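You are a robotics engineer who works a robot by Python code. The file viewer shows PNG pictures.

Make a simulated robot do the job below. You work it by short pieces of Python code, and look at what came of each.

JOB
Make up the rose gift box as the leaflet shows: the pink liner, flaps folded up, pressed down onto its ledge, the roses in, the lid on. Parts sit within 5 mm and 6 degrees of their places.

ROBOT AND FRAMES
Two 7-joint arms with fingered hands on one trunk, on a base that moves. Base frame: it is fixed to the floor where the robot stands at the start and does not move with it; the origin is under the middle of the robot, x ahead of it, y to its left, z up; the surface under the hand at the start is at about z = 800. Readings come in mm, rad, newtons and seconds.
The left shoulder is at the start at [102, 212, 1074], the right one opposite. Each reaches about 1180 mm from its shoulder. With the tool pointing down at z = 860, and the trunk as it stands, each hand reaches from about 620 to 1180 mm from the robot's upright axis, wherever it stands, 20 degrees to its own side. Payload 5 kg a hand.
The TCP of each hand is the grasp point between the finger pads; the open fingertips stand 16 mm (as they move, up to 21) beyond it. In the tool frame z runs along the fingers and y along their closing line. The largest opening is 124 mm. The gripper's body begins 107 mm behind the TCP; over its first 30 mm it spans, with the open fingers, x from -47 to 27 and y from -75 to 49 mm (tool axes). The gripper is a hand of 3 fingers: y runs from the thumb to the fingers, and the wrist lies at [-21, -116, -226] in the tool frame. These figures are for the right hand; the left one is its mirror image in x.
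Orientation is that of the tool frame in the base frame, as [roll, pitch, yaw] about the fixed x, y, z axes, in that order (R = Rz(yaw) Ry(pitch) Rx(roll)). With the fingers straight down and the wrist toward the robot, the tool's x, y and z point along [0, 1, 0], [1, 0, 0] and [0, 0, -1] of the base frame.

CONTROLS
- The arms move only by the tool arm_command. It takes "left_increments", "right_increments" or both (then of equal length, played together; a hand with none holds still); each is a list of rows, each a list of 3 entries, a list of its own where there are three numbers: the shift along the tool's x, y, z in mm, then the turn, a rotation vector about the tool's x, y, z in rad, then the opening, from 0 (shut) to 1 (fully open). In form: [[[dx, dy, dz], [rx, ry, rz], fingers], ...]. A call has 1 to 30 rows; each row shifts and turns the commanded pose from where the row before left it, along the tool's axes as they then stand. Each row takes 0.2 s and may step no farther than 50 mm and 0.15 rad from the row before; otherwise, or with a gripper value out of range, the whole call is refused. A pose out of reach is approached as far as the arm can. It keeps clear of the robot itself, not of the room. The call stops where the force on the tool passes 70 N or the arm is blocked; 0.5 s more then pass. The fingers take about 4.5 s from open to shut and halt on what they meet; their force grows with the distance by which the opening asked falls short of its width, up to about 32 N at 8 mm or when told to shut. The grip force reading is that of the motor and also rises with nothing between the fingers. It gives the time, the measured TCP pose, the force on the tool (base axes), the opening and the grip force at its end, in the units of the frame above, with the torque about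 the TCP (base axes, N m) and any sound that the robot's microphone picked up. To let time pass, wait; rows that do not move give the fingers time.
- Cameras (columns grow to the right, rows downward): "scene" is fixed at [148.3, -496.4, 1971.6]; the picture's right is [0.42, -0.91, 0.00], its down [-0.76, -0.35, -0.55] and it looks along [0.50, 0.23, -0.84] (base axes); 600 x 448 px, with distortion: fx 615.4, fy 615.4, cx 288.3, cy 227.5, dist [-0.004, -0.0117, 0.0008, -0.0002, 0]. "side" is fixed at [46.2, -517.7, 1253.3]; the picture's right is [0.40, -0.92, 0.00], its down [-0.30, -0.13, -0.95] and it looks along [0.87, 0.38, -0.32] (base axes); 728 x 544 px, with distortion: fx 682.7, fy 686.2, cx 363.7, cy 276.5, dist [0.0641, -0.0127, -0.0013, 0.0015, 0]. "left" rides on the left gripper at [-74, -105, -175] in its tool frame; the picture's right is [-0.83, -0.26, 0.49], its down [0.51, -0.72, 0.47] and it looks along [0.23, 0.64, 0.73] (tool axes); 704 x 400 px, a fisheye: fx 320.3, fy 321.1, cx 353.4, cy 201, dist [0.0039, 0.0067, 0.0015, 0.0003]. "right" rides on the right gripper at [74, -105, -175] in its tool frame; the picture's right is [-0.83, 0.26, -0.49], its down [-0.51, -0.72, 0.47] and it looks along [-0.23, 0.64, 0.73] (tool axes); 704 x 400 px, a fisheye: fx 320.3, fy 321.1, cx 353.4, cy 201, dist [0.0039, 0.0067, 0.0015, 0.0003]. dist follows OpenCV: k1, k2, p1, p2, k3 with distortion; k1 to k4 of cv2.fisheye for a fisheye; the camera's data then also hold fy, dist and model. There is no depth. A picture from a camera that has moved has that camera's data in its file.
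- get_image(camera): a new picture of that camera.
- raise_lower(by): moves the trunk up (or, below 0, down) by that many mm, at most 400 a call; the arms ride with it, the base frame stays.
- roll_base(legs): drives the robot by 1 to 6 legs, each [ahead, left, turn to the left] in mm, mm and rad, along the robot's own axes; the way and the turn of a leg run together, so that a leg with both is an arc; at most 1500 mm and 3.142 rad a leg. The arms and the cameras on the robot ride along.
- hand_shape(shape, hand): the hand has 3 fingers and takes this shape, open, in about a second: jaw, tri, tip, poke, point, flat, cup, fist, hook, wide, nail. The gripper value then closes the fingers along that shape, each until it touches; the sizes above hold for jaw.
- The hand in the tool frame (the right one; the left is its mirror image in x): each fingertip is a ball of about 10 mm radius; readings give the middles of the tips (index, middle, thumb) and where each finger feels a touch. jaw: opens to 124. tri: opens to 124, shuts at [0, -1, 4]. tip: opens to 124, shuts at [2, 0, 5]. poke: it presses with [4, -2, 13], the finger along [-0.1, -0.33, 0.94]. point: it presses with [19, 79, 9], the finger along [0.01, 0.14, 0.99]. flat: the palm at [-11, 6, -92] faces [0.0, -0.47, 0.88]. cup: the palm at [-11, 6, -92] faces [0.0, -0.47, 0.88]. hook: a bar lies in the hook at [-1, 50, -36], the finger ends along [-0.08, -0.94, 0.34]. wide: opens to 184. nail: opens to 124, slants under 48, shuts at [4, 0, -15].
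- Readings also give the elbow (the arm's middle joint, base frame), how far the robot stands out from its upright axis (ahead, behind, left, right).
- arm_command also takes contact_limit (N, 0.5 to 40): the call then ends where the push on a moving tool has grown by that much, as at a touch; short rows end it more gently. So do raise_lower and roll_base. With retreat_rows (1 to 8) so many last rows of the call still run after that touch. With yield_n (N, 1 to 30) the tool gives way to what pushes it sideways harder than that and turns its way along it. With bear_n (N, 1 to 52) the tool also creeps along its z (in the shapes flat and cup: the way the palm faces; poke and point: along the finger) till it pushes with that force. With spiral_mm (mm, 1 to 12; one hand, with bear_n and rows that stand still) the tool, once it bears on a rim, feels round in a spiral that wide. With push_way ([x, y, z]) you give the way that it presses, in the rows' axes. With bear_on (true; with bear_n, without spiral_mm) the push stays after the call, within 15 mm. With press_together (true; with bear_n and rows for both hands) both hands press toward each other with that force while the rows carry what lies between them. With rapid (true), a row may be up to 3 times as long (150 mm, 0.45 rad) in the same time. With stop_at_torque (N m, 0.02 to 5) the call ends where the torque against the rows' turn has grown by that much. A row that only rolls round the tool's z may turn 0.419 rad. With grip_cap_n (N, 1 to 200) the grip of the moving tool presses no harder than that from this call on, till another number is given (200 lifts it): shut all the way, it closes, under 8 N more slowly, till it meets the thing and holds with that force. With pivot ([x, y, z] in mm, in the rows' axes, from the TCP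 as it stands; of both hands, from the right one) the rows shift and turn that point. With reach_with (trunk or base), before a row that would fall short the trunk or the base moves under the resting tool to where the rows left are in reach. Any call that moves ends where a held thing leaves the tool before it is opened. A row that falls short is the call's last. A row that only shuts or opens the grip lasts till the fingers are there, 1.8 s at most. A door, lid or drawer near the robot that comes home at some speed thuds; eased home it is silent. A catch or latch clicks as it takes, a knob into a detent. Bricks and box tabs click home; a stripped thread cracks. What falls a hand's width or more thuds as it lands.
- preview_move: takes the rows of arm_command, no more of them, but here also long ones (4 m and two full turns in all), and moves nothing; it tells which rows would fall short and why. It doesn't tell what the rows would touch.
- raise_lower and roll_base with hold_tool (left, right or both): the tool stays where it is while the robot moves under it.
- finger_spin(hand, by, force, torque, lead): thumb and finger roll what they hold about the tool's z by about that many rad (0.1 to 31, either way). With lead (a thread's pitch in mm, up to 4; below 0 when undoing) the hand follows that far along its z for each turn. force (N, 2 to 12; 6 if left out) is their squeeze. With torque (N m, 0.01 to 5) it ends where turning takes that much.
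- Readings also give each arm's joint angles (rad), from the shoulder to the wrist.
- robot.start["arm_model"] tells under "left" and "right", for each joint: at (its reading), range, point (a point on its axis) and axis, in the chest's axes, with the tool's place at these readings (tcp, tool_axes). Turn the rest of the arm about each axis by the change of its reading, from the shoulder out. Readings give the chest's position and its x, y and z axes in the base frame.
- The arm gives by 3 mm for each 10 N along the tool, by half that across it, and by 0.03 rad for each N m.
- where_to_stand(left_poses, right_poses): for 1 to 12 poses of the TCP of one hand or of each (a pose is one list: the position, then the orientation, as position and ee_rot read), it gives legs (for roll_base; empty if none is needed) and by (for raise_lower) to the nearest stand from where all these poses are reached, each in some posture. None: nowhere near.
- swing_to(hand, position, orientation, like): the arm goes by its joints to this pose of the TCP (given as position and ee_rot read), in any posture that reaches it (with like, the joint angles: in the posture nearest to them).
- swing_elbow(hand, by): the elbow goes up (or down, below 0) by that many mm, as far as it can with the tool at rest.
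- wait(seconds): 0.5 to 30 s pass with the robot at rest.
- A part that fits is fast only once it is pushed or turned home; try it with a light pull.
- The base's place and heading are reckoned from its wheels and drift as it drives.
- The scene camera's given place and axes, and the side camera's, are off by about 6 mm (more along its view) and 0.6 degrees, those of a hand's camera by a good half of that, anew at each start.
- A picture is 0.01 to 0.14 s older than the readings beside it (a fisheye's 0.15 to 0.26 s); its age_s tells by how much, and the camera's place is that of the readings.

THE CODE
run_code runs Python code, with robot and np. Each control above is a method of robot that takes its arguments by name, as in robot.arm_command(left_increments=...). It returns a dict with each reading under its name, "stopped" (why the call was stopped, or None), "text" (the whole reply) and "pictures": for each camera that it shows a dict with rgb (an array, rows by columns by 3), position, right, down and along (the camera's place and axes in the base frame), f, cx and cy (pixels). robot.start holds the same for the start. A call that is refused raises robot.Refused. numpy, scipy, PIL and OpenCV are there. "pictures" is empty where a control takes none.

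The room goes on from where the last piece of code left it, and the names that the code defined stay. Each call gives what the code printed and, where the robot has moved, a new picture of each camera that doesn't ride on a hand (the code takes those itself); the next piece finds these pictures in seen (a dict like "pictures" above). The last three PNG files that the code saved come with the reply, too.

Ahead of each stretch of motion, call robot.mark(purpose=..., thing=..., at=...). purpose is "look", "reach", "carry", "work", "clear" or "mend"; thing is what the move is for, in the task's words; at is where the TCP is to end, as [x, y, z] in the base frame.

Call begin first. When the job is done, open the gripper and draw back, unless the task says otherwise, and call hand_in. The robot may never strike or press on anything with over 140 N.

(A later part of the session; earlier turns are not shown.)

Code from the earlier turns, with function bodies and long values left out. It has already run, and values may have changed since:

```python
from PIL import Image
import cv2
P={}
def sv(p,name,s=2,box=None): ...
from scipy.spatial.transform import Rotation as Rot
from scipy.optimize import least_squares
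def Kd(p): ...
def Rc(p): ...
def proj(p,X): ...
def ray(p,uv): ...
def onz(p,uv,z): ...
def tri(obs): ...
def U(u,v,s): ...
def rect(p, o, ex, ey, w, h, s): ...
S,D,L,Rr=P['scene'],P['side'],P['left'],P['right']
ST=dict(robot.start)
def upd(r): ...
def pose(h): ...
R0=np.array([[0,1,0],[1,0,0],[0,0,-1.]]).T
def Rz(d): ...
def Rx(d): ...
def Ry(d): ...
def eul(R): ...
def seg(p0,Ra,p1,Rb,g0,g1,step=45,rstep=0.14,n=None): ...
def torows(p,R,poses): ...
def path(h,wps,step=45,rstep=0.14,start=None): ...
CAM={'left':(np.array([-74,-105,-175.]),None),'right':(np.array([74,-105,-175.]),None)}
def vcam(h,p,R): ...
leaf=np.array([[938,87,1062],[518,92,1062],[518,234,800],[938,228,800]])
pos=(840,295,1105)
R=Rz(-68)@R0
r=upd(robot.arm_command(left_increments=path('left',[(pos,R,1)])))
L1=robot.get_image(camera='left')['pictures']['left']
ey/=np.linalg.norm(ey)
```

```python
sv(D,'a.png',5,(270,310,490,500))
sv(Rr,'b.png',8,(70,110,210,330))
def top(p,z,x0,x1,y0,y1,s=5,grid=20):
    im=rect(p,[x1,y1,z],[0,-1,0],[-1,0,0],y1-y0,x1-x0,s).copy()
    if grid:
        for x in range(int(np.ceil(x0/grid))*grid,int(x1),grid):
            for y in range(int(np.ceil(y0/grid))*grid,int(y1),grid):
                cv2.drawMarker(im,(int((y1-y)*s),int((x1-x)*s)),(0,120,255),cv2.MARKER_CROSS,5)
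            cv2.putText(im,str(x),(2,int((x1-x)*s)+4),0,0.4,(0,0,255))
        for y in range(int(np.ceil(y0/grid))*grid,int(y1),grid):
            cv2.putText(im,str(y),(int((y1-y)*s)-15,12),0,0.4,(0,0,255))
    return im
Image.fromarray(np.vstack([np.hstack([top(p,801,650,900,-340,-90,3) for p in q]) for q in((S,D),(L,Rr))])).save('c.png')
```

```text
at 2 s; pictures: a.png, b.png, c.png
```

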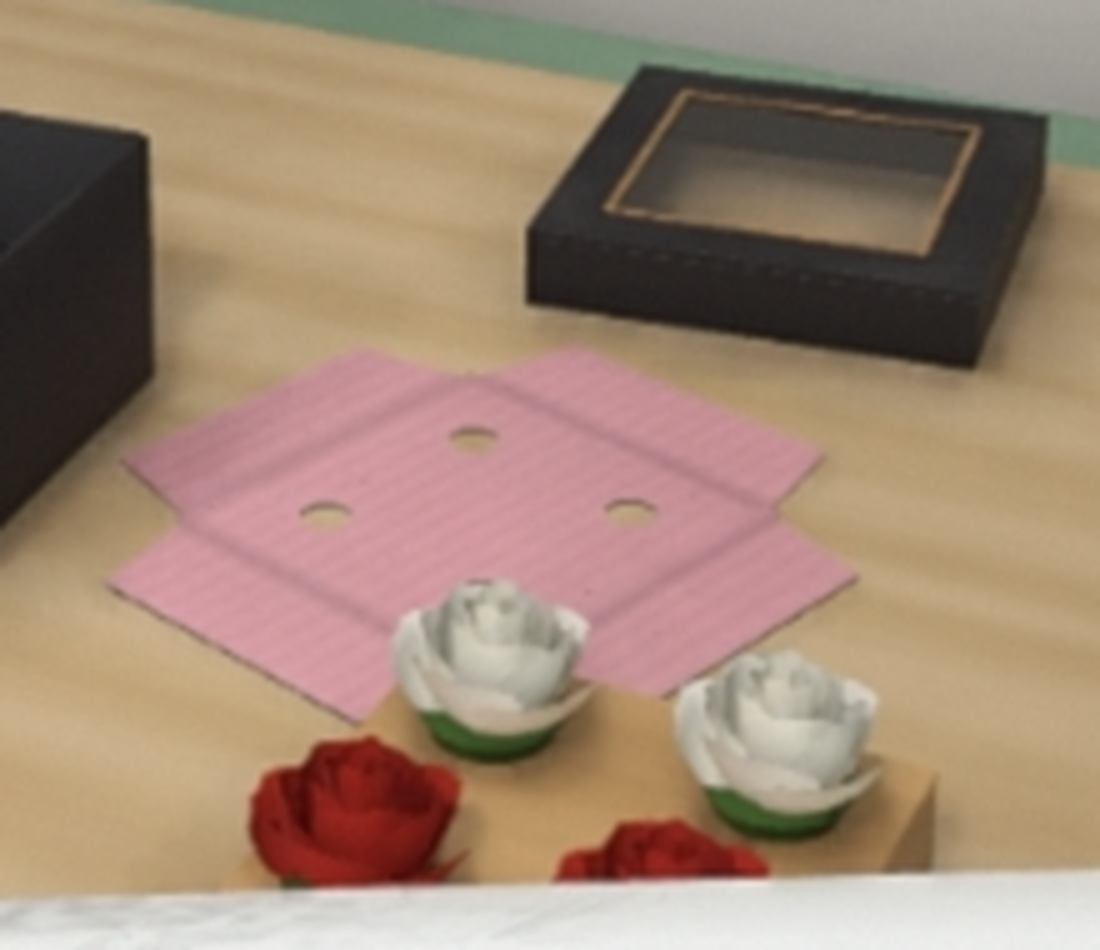

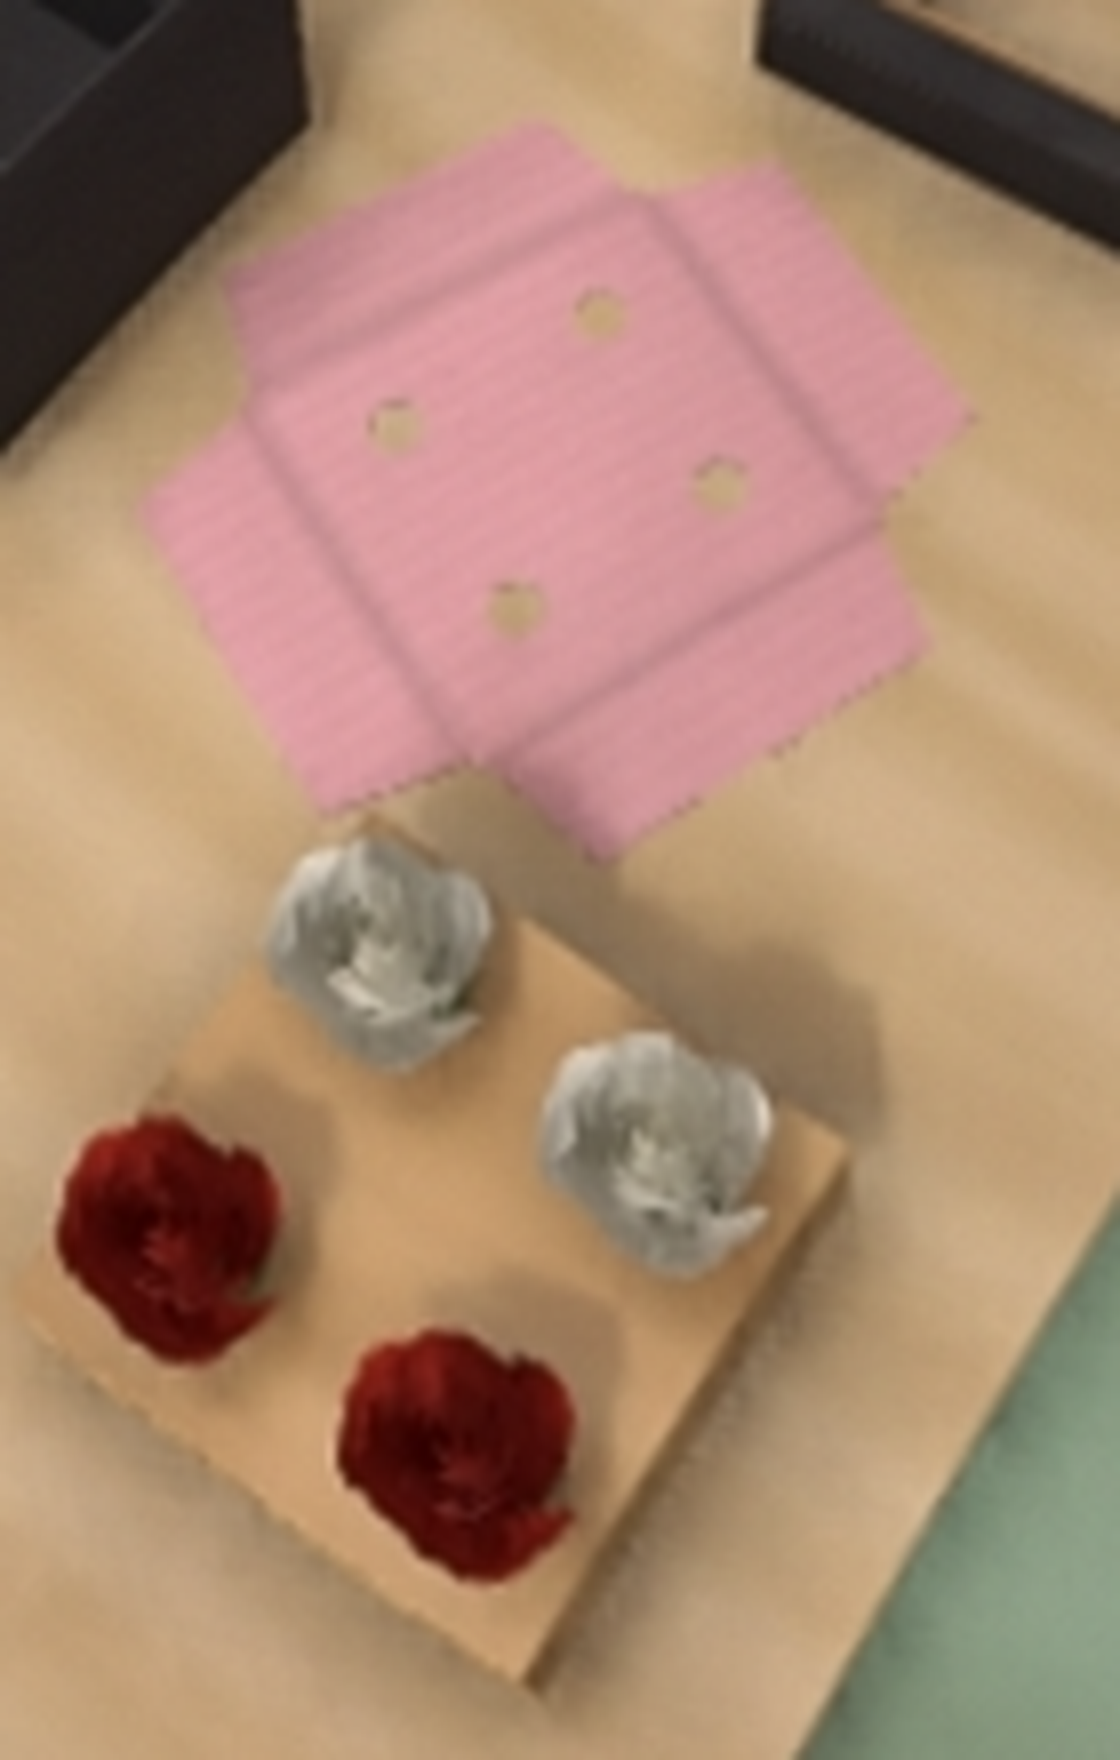

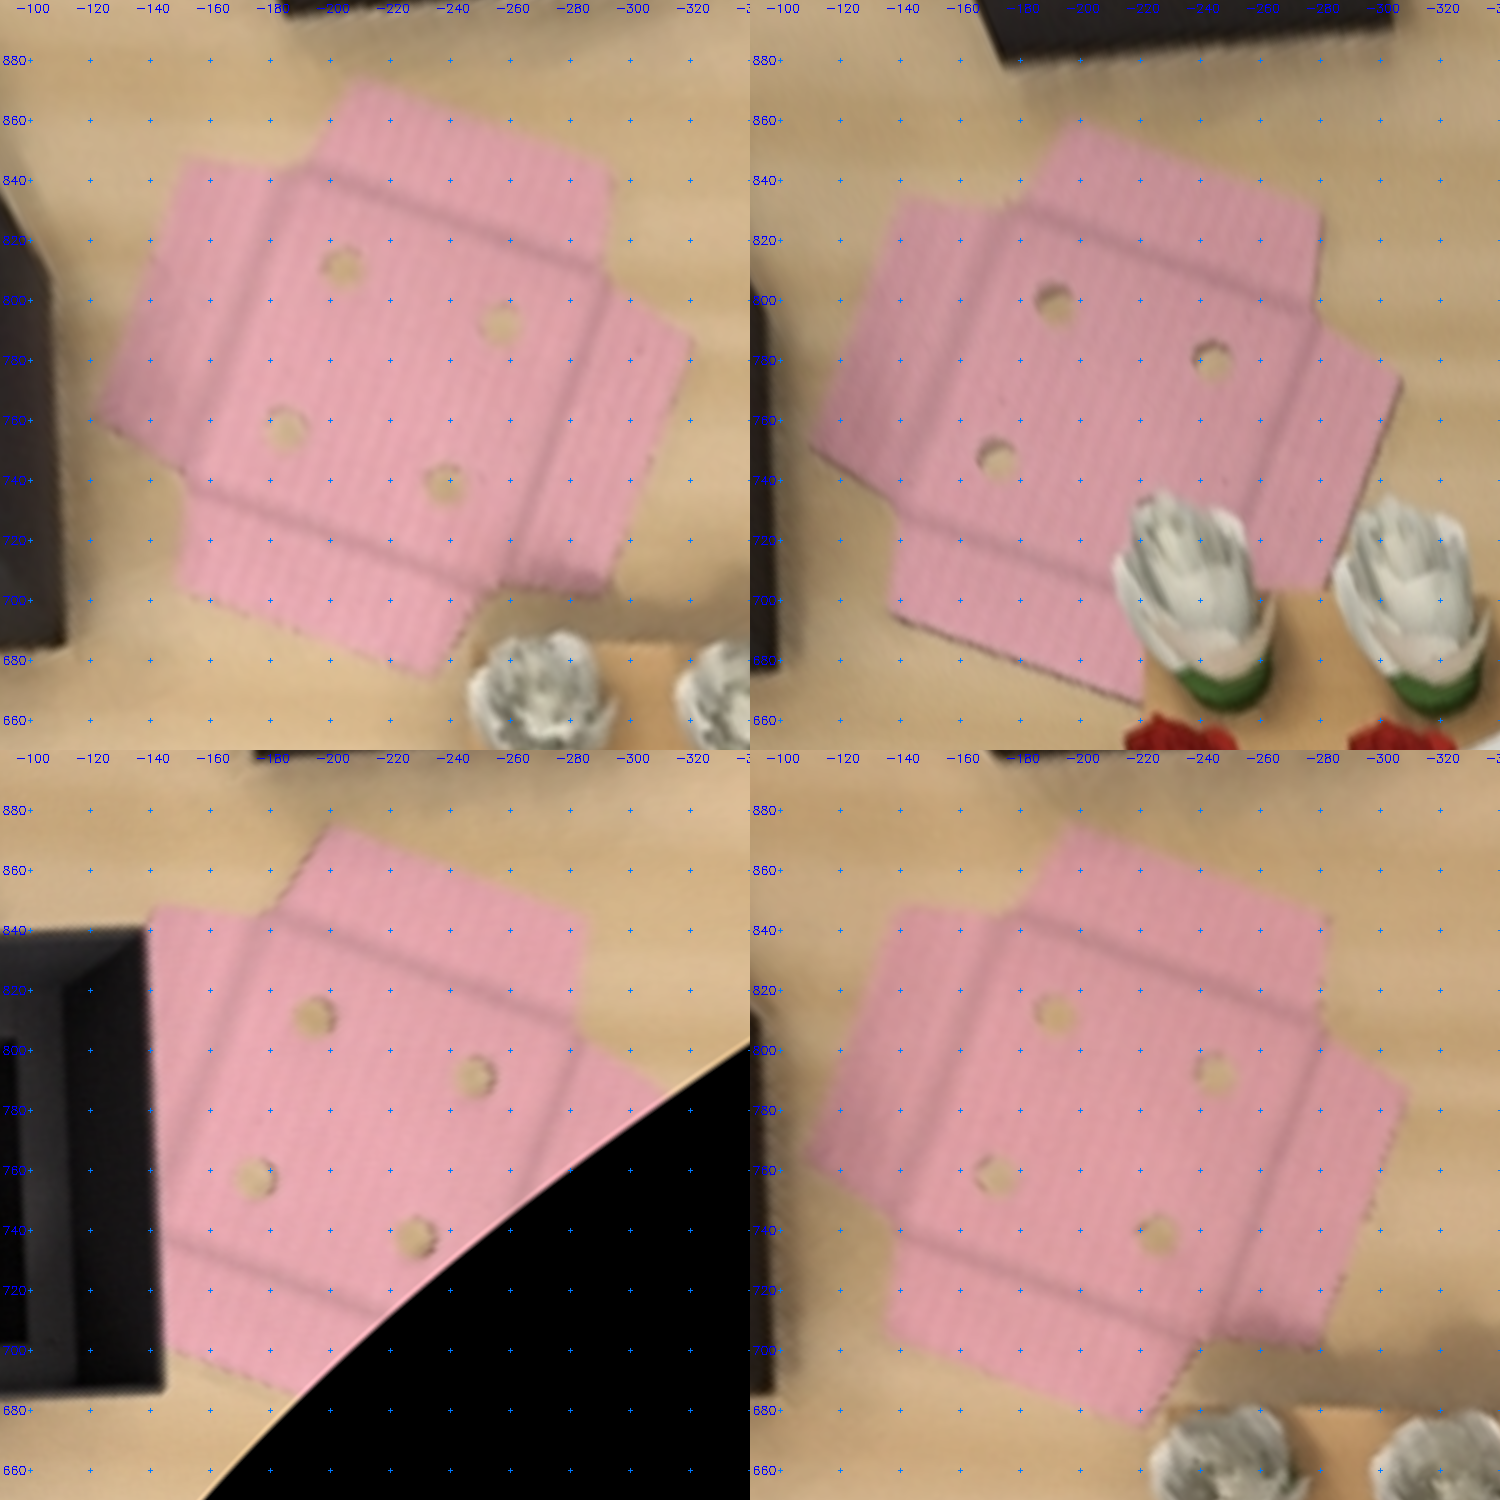

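```python
def crop(p,box,s,gam=1.0):
    a=p['rgb'][box[1]:box[3],box[0]:box[2]]
    a=cv2.resize(a,None,fx=s,fy=s,interpolation=cv2.INTER_CUBIC)
    return (255*(a/255.)**gam).astype(np.uint8)
def mos(ims,n,name):
    h=max(i.shape[0] for i in ims);w=max(i.shape[1] for i in ims)
    o=np.zeros((h*((len(ims)+n-1)//n),w*n,3),np.uint8)
    for k,i in enumerate(ims): o[(k//n)*h:(k//n)*h+i.shape[0],(k%n)*w:(k%n)*w+i.shape[1]]=i
    Image.fromarray(o).save(name)
def gm(a,g=0.6): return (255*(a/255.)**g).astype(np.uint8)
mos([gm(top(p,871,660,830,-125,45,4,0)) for p in (S,D,L,Rr)],2,'a.png')
mos([gm(top(p,822,865,1045,-330,-150,4,0)) for p in (S,D,L,Rr)],2,'b.png')
mos([crop(L1,(280,340,400,400),6),crop(D,(490,330,610,390),6),crop(D,(0,460,120,520),6),crop(Rr,(90,335,210,395),6),crop(L1,(470,5,590,65),6)],2,'c.png')
```

```text
at 2 s; pictures: a.png, b.png, c.png
```

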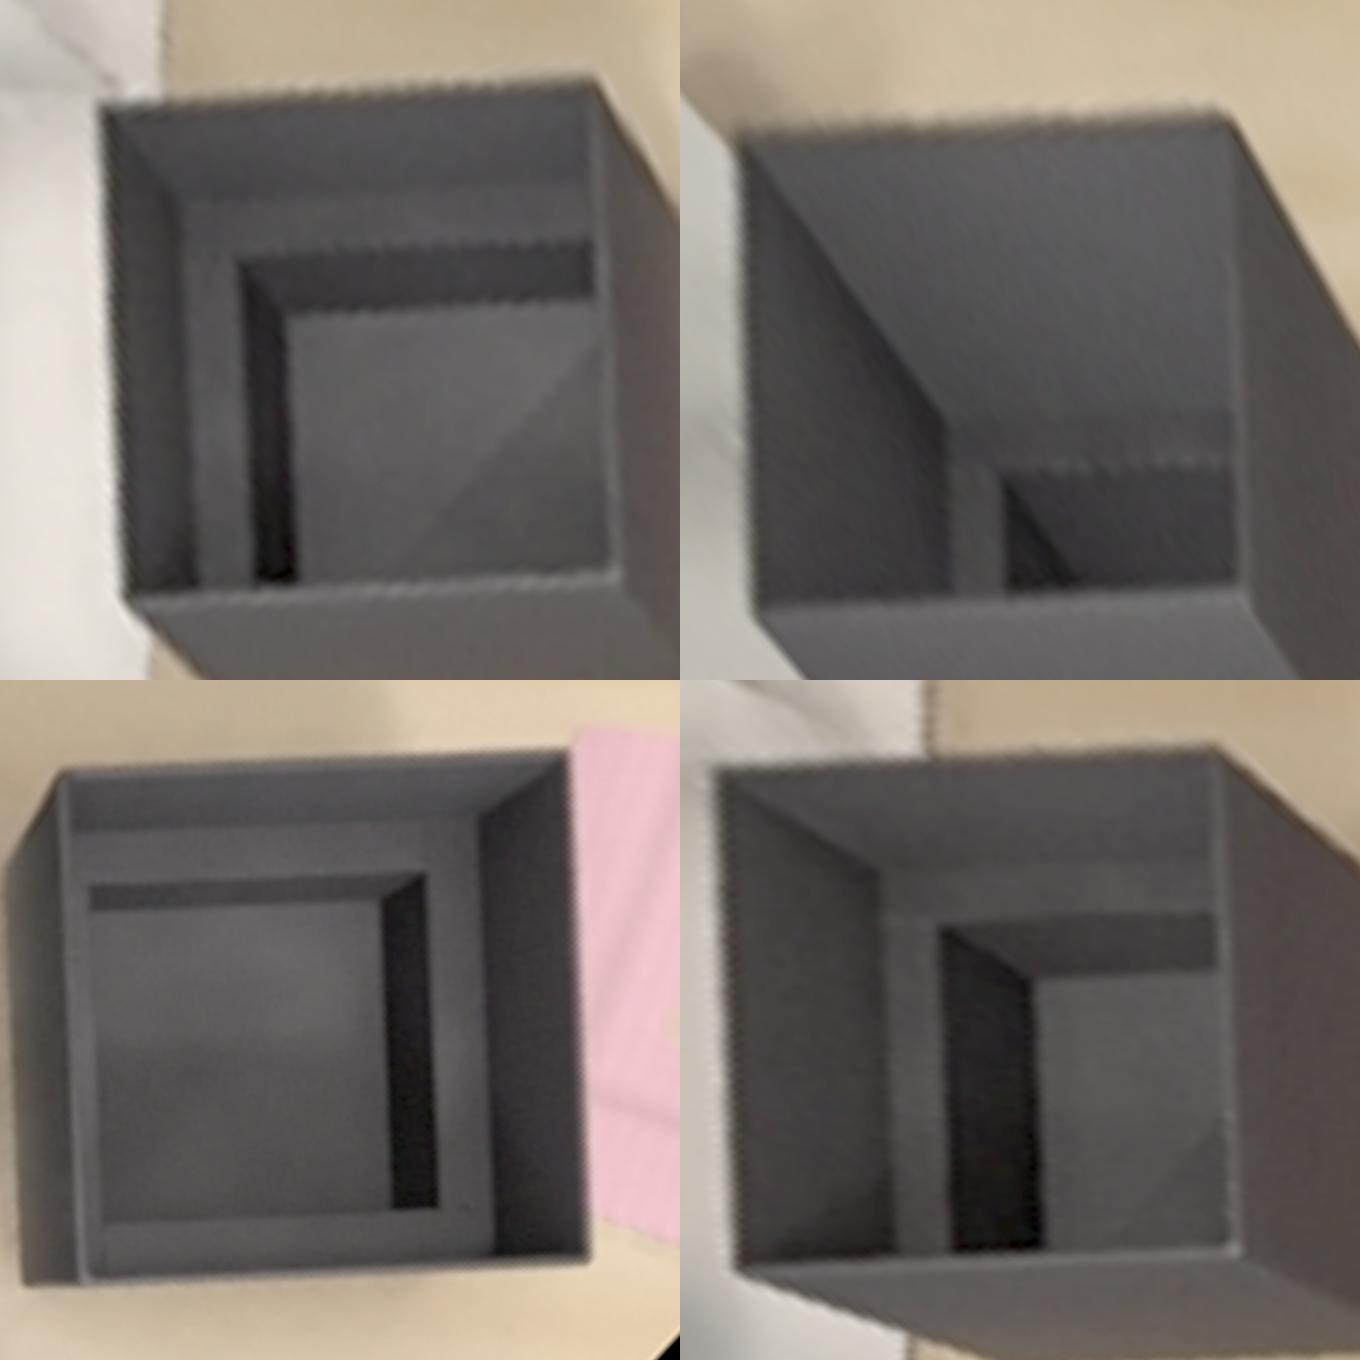

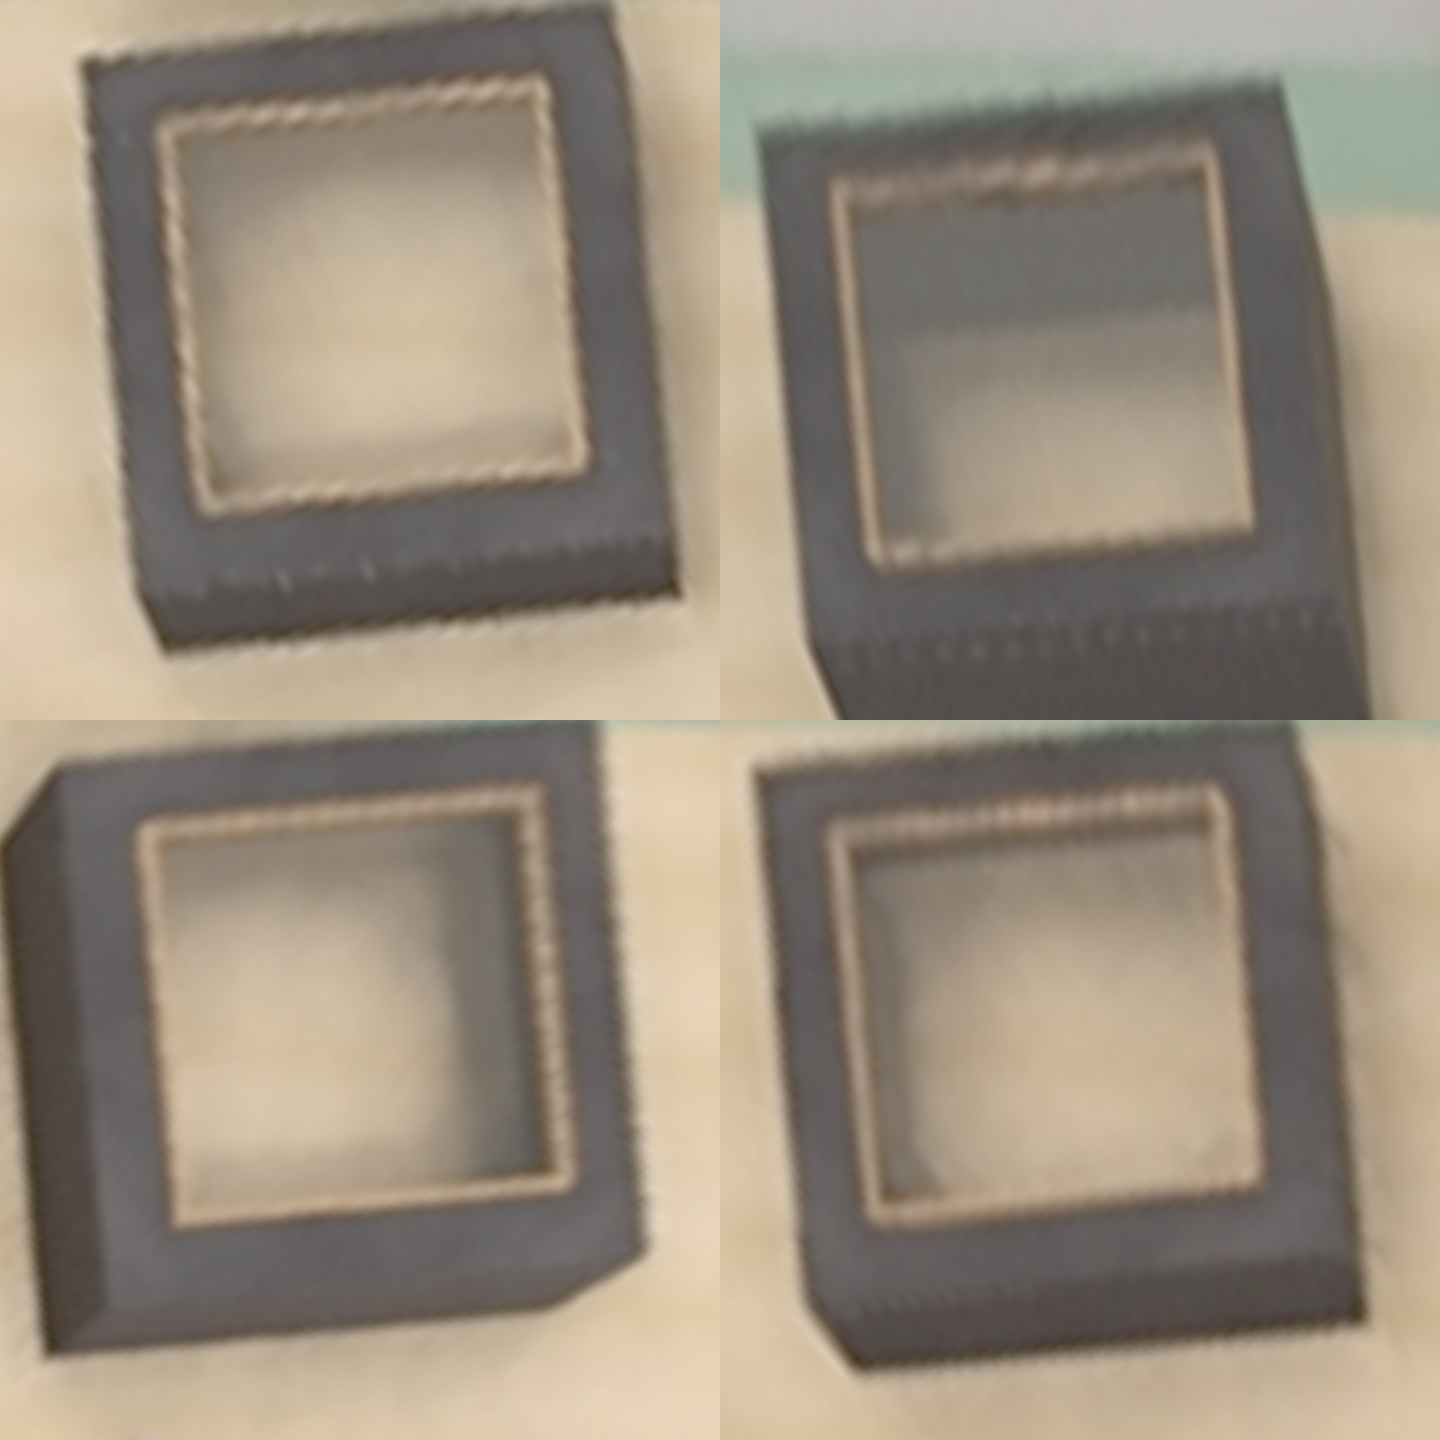

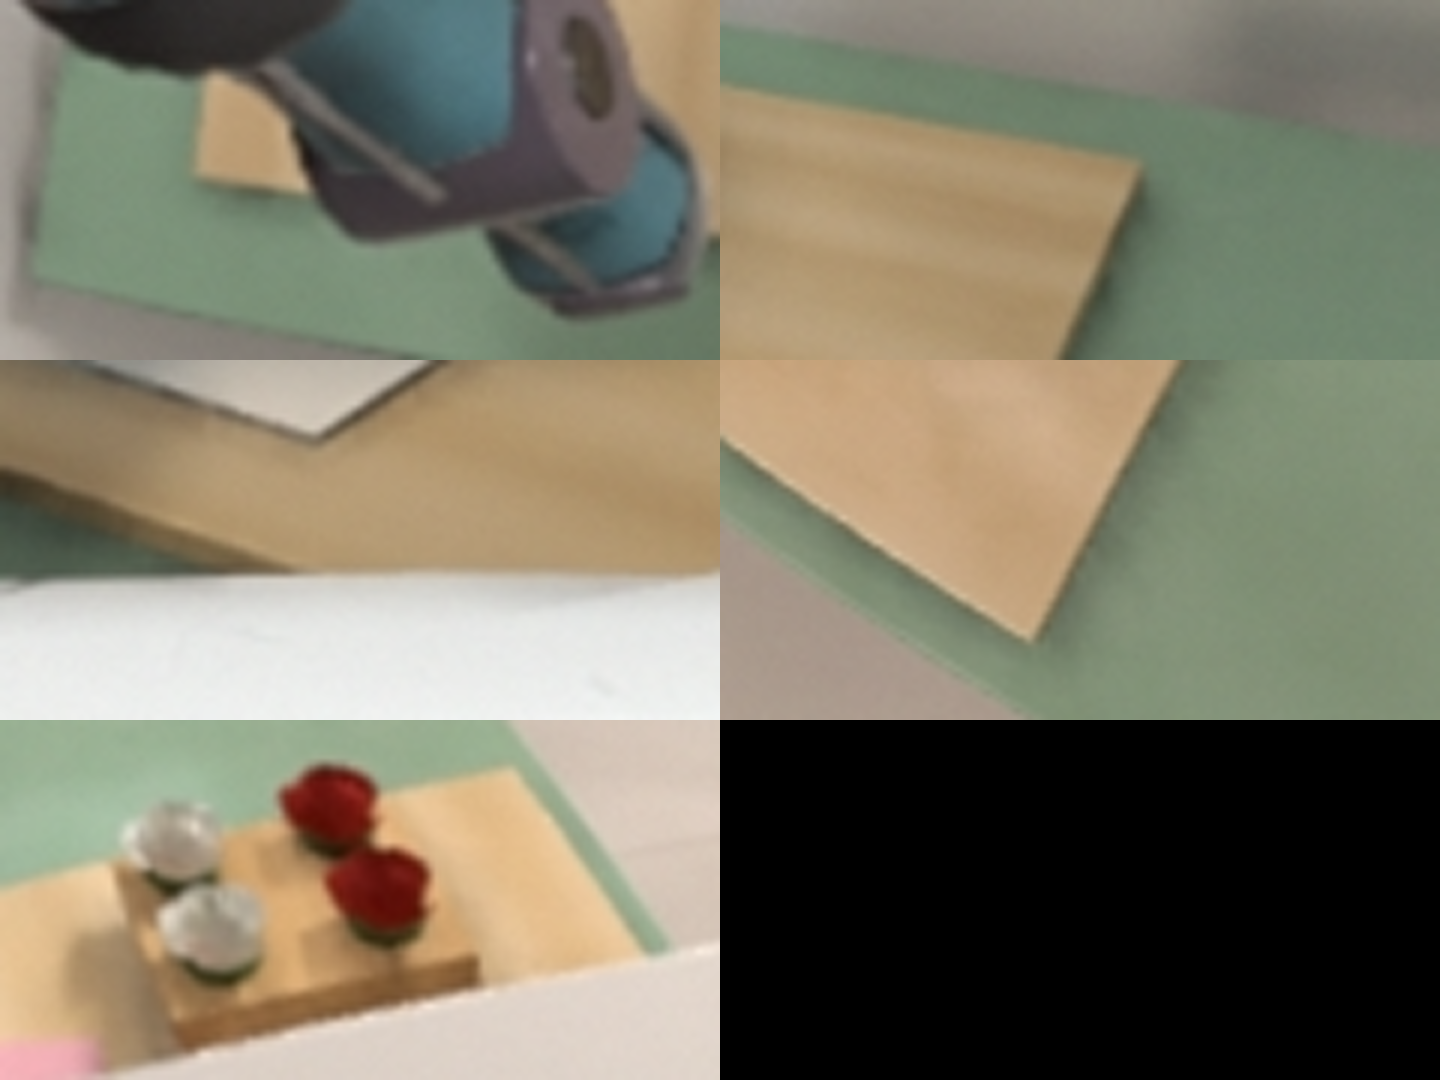

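```python
for n,p in (('scene',S),('side',D),('left',L),('right',Rr),('left',L1)): p['name']=n
def t2p(p,z,x1,y1,s,u,v): return proj(p,[x1-v/s,y1-u/s,z])[0]
OBS=[]
def addt(p,z,x1,y1,s,d,raw=None):
    for k,(u,v) in d.items(): OBS.append((raw or p,k,t2p(p,z,x1,y1,s,u,v)))
addt(S,871,830,45,4,dict(bFL=(103,106),bFR=(594,78),bNR=(619,579),bNL=(127,603),ledge=(238,262),floor=(287,319)))
addt(D,871,830,45,4,dict(bFL=(60,134),bFR=(548,112),bNR=(567,594),bNL=(76,616),ledge=(321,474)))
addt(L,871,830,45,4,dict(bFL=(62,91),bFR=(570,69),bNR=(591,580),bNL=(83,603)))
addt(Rr,871,830,45,4,dict(bFL=(34,90),bFR=(537,65),bNR=(560,573),bNL=(54,593),ledge=(258,245),floor=(353,300)))
addt(S,822,1045,-150,4,dict(gFL=(165,129),gFR=(540,86),gNR=(579,462),gNL=(206,505),lbNL=(164,656),lbNR=(683,596),ltFL=(83,62)))
addt(D,822,1045,-150,4,dict(gFL=(119,187),gFR=(489,152),gNR=(527,520),gNL=(156,560),ltFL=(38,132)))
addt(L,822,1045,-150,4,dict(gFL=(147,113),gFR=(534,76),gNR=(565,460),gNL=(182,498),lbNL=(46,638),ltFL=(58,48)))
addt(Rr,822,1045,-150,4,dict(gFL=(116,112),gFR=(498,75),gNR=(535,457),gNL=(156,495),lbNL=(136,653),lbNR=(646,602),ltFL=(34,50)))
OBS+= [(D,'lbNL',U(528,303,5)+(270,310)),(D,'lbNR',U(974,367,5)+(270,310))]
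addt(S,801,900,-90,3,dict(hFL=(344,267),hFR=(502,324),hNR=(446,484),hNL=(287,428)))
addt(D,801,900,-90,3,dict(hFL=(305,303),hFR=(462,360),hNL=(247,459)))
addt(L,801,900,-90,3,dict(hFL=(316,267),hFR=(476,327),hNR=(416,488),hNL=(256,428)))
addt(Rr,801,900,-90,3,dict(hFL=(305,264),hFR=(465,323),hNR=(406,485),hNL=(245,425)))
OBS+=[(S,'stF',U(489,203,2.5)),(D,'stF',np.array([232,174.])),(L,'stF',U(737,111,2)),(L1,'stF',U(617,236,2)),
 (S,'mFR',U(1061,485,2.5)),(D,'mFR',U(1143-720,161,6)+(490,330)),(Rr,'mFR',U(589,263,2)),(L,'mFR',U(1242,55,2)),
 (S,'mNR',U(810,1045,2.5)),(Rr,'mNR',U(1033-720,643-360,6)+(90,335)),(L1,'mNR',U(515,767-720,6)+(470,5)),
 (S,'mFL',U(362,233,2.5)),(L1,'mFL',U(195,178,6)+(280,340)),
 (S,'bbNR',U(579,679,2.5)),(D,'bbNR',np.array([256,427.])),(Rr,'bbNR',U(133,339,2))]
CN=['scene','side','left','right'];COR={c:np.zeros(6) for c in CN}
def cor(p,c=None):
    c=COR[p['name']] if c is None else c
    q=dict(p);A=Rc(p);q['position']=p['position']+A.T@c[:3]
    q['right'],q['down'],q['along']=Rot.from_rotvec(c[3:]).as_matrix()@A
    q['raw']=p
    return q
FIX={}
ZP={k:801 for k in('hFL','hFR','hNR','hNL')};ZP.update({k:800 for k in('mFR','mNR','mFL','bbNR','lbNL','lbNR')})
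ZT=[0,2.0]
def BA(verbose=True):
    names=sorted({o[1] for o in OBS})
    X0=[FIX[n][0] if n in FIX else tri([(cor(o[0]),o[2]) for o in OBS if o[1]==n])[0] for n in names]
    pics={}
    for p,n,uv in OBS: pics.setdefault(id(p),[p,[],[]]);pics[id(p)][1].append(names.index(n));pics[id(p)][2].append(uv)
    def f(x):
        C={c:x[6*i:6*i+6] for i,c in enumerate(CN)};dz=x[24];X=x[25:].reshape(-1,3);r=[]
        for p,idx,uv in pics.values(): r.append(((proj(cor(p,C[p['name']]),X[idx])-np.array(uv))/0.5).ravel())
        for c in CN:
            s=1 if c in('scene','side') else 0.55
            r.append(C[c]/(np.array([4,4,7,.007,.007,.007])*s))
        r.append([(X[names.index(n),2]-z-dz)/0.5 for n,z in ZP.items()]);r.append([(dz-ZT[0])/ZT[1]])
        for n,(q,sg) in FIX.items():
            if n in names: r.append((X[names.index(n)]-q)/sg)
        return np.concatenate(r)
    x0=np.concatenate([np.concatenate([COR[c] for c in CN]),[0],np.ravel(X0)])
    s=least_squares(f,x0,loss='soft_l1',x_scale='jac')
    for i,c in enumerate(CN): COR[c]=s.x[6*i:6*i+6]
    PT=dict(zip(names,s.x[25:].reshape(-1,3)))
    if verbose:
        for c in CN: print(c,COR[c][:3],np.degrees(COR[c][3:]))
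        print('dz',s.x[24])
        for n in names: print(n,PT[n],[float(np.round(np.linalg.norm(proj(cor(o[0]),PT[n])[0]-o[2]),1)) for o in OBS if o[1]==n])
    return PT
PT=BA()
```

```text
scene [-1.66  3.04 -3.02] [-0.33  0.4  -0.66]
side [  2.25  -0.9  -10.06] [-0.5  -0.12  0.2 ]
left [2.45 3.07 1.37] [-0.02 -0.01  0.36]
right [-0.82  0.05 -0.19] [-0.03  0.04  0.03]
dz 3.239064496896777
bFL [802.53  30.51 877.46] [0.2, 0.0, 0.1, 0.1]
bFR [808.5  -93.09 877.43] [0.1, 0.2, 0.1, 0.2]
bNL [678.23  24.92 877.69] [0.2, 0.2, 0.2, 0.1]
bNR [684.01 -98.88 877.27] [0.5, 0.2, 0.2, 0.2]
bbNR [685.31 -97.02 803.22] [0.5, 0.4, 0.2]
floor [788.1   15.65 806.99] [0.0, 0.0]
gFL [1009.57 -181.21  828.46] [0.1, 0.1, 0.1, 0.0]
gFR [1018.49 -275.35  828.86] [0.1, 0.1, 0.2, 0.1]
gNL [ 915.8  -190.55  827.46] [0.2, 0.2, 0.0, 0.1]
gNR [ 925.39 -284.53  827.72] [0.1, 0.1, 0.1, 0.1]
hFL [ 809.26 -192.49  804.35] [0.1, 0.1, 0.1, 0.1]
hFR [ 789.8  -245.53  804.28] [0.1, 0.1, 0.1, 0.2]
hNL [ 756.02 -172.92  804.27] [0.1, 0.1, 0.1, 0.2]
hNR [ 736.53 -225.99  804.24] [0.1, 0.1, 0.2]
lbNL [ 894.23 -173.4   803.31] [0.2, 0.2, 0.2, 0.1]
lbNR [ 907.86 -305.9   803.32] [0.3, 0.3, 0.2]
ledge [786.93  15.09 836.81] [0.1, 0.2, 0.3]
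ltFL [1026.44 -160.    827.38] [0.4, 0.2, 0.1, 0.2]
mFL [1078.26  366.65  803.23] [0.7, 0.3]
mFR [1056.94 -417.04  803.07] [0.1, 0.2, 0.2, 0.4]
mNR [ 473.15 -404.36  803.21] [1.2, 0.3, 3.7]
stF [ 933.29   87.8  1070.47] [1.1, 0.4, 0.6, 0.9]
at 2 s; pictures: none, as the robot has not moved
```

```python
LC=np.array([772.9,-209.2,803.]);LY=-20.2
def dirv(a): return np.array([np.cos(np.radians(a)),np.sin(np.radians(a)),0])
robot.mark(purpose='reach',thing='pink liner',at=(LC+70*dirv(LY)+[0,0,40]).tolist())
r=upd(robot.hand_shape(shape='nail',hand='right'));print(r['text'])
def pic(c):
    p=robot.get_image(camera=c)['pictures'][c];p['name']=c;return p
R1=pic('right');sv(R1,'r.png')
for yaw,off in((LY,70),(LY,-70),(LY+90,70),(LY+90,-70)):
    print(yaw,off,robot.preview_move(right_increments=path('right',[(LC+off*dirv(yaw),Rz(yaw)@R0,0.38)]))['text'][:600])
```

```text
clock: 3.2
left_position: [838.2, 294.6, 1105.9]
left_ee_rot: [3.137, 0.0, 0.386]
left_force: [-0.9, -0.3, 0.8]
left_moment: [-0.01, -0.01, 0.02]
left_opening: 123.8
left_grasp_force: 0.1
left_shape: jaw
left_fingertips: [[-9.1, 70.4, 3.5], [16.7, 71.2, 5.2], [-0.2, -72.1, 2.6]]
left_joint angles: [2.054, 0.675, -0.62, 1.274, 1.576, -1.817, -0.599]
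left_elbow: [486.0, 495.0, 1042.9]
right_position: [623.4, -520.2, 1141.8]
right_ee_rot: [3.141, 0.001, 1.571]
right_force: [-0.7, 0.0, 0.7]
right_moment: [-0.03, -0.01, 0.01]
right_opening: 119.0
right_grasp_force: 0.0
right_shape: nail
right_fingertips: [[1.5, 67.1, 4.0], [-13.4, -3.8, -50.7], [0.2, -71.8, 2.0]]
right_joint angles: [0.731, 1.785, 0.396, 1.885, 1.695, -1.353, 0.4]
right_elbow: [122.8, -673.5, 1191.5]
trunk travel left (down, up): [-263.0, 301.0]
robot x, y, heading: [-3.0, -1.6, 0.005]
stands out: [900.0, 299.0, 587.0, 760.0]
chest position: [85.5, -0.2, 1086.7]
chest axes: [[0.8012, 0.0, -0.5984], [0.0, 1.0, 0.0], [0.5984, 0.0, 0.8012]]
-20.2 70 every row is in reach
right fingertips at the last pose, as now bent (base frame): [[903.0, -255.0, 799.0], [831.0, -244.0, 854.0], [772.0, -208.0, 801.0]]
-20.2 -70 every row is in reach
right fingertips at the last pose, as now bent (base frame): [[771.0, -207.0, 799.0], [700.0, -195.0, 854.0], [640.0, -160.0, 801.0]]
69.8 70 every row is in reach
right fingertips at the last pose, as now bent (base frame): [[820.0, -80.0, 800.0], [808.0, -151.0, 855.0], [773.0, -210.0, 802.0]]
69.8 -70 every row is in reach
right fingertips at the last pose, as now bent (base frame): [[771.0, -211.0, 799.0], [760.0, -282.0, 854.0], [724.0, -342.0, 801.0]]
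at 3 s; pictures: scene, side, r.png
```

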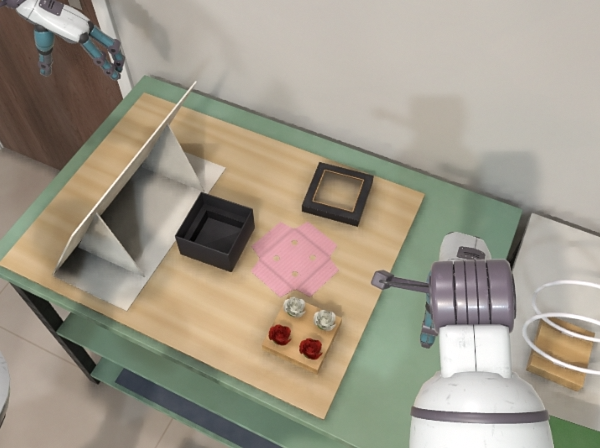

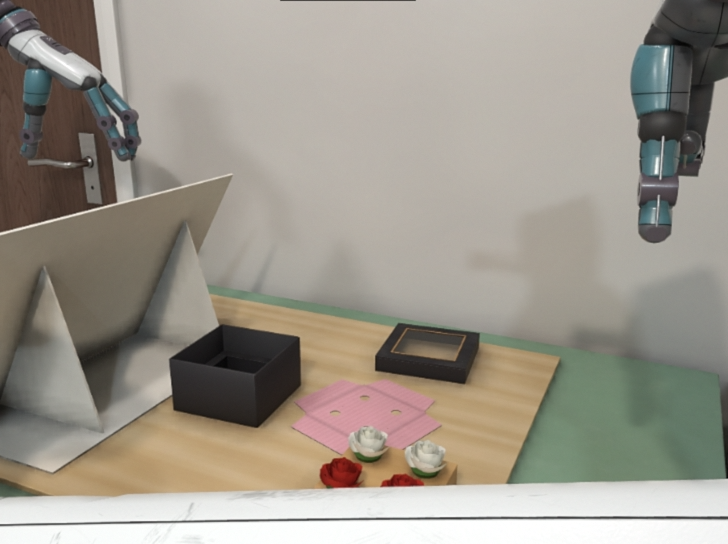

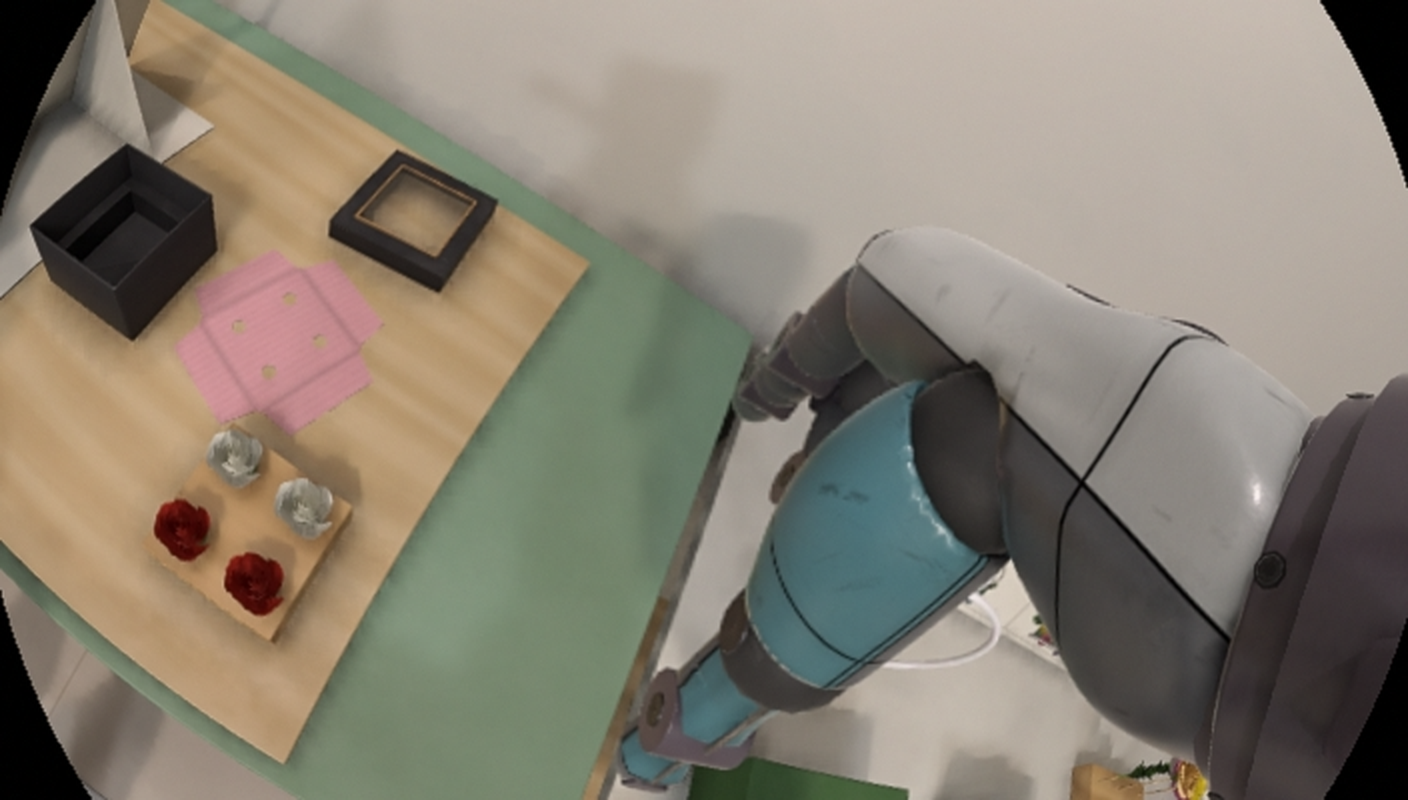

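```python
CMD={}
def brief(r,h='right'):
    print('stopped:',r['stopped'],'| t',r['clock'])
    for l in r['text'].split('\n'):
        if l.startswith(h+'_') and not l.startswith((h+'_shape',h+'_elbow')): print('  ',l)
        elif not l.startswith(('left','right','clock','trunk','robot x','stands','chest')): print('  ',l)
def go(wps,h='right',step=45,rstep=0.14,start=None,show=True,**kw):
    rows=path(h,wps,step,rstep,start)
    r=upd(robot.arm_command(**{h+'_increments':rows},**kw))
    if show: brief(r,h)
    return r
Ya=LY+90;Ra=Rz(Ya)@R0
pa=LC-71*dirv(Ya)
robot.mark(purpose='reach',thing='pink liner, right flap',at=pa.tolist())
r=go([(pa+[-8,-15,90],Ra,0.37),(pa+[0,0,35],Ra,0.37,25)],step=35)
R2=pic('right');D2=pic('side');S2=pic('scene');sv(R2,'r.png');sv(D2,'a.png',4,(270,240,560,500))
```

```text
stopped: None | t 6.5
   right_position: [750.7, -274.1, 838.3]
   right_ee_rot: [-3.141, 0.003, 2.786]
   right_force: [0.5, 0.4, -0.3]
   right_moment: [0.03, -0.02, -0.02]
   right_opening: 46.0
   right_grasp_force: 0.1
   right_fingertips: [[3.2, 33.4, -15.8], [-12.8, -4.3, -57.1], [2.9, -33.7, -16.5]]
   right_joint angles: [-0.379, 2.168, 0.787, 1.728, 2.374, -0.754, -0.939]
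at 6 s; pictures: scene, side, r.png, a.png
```

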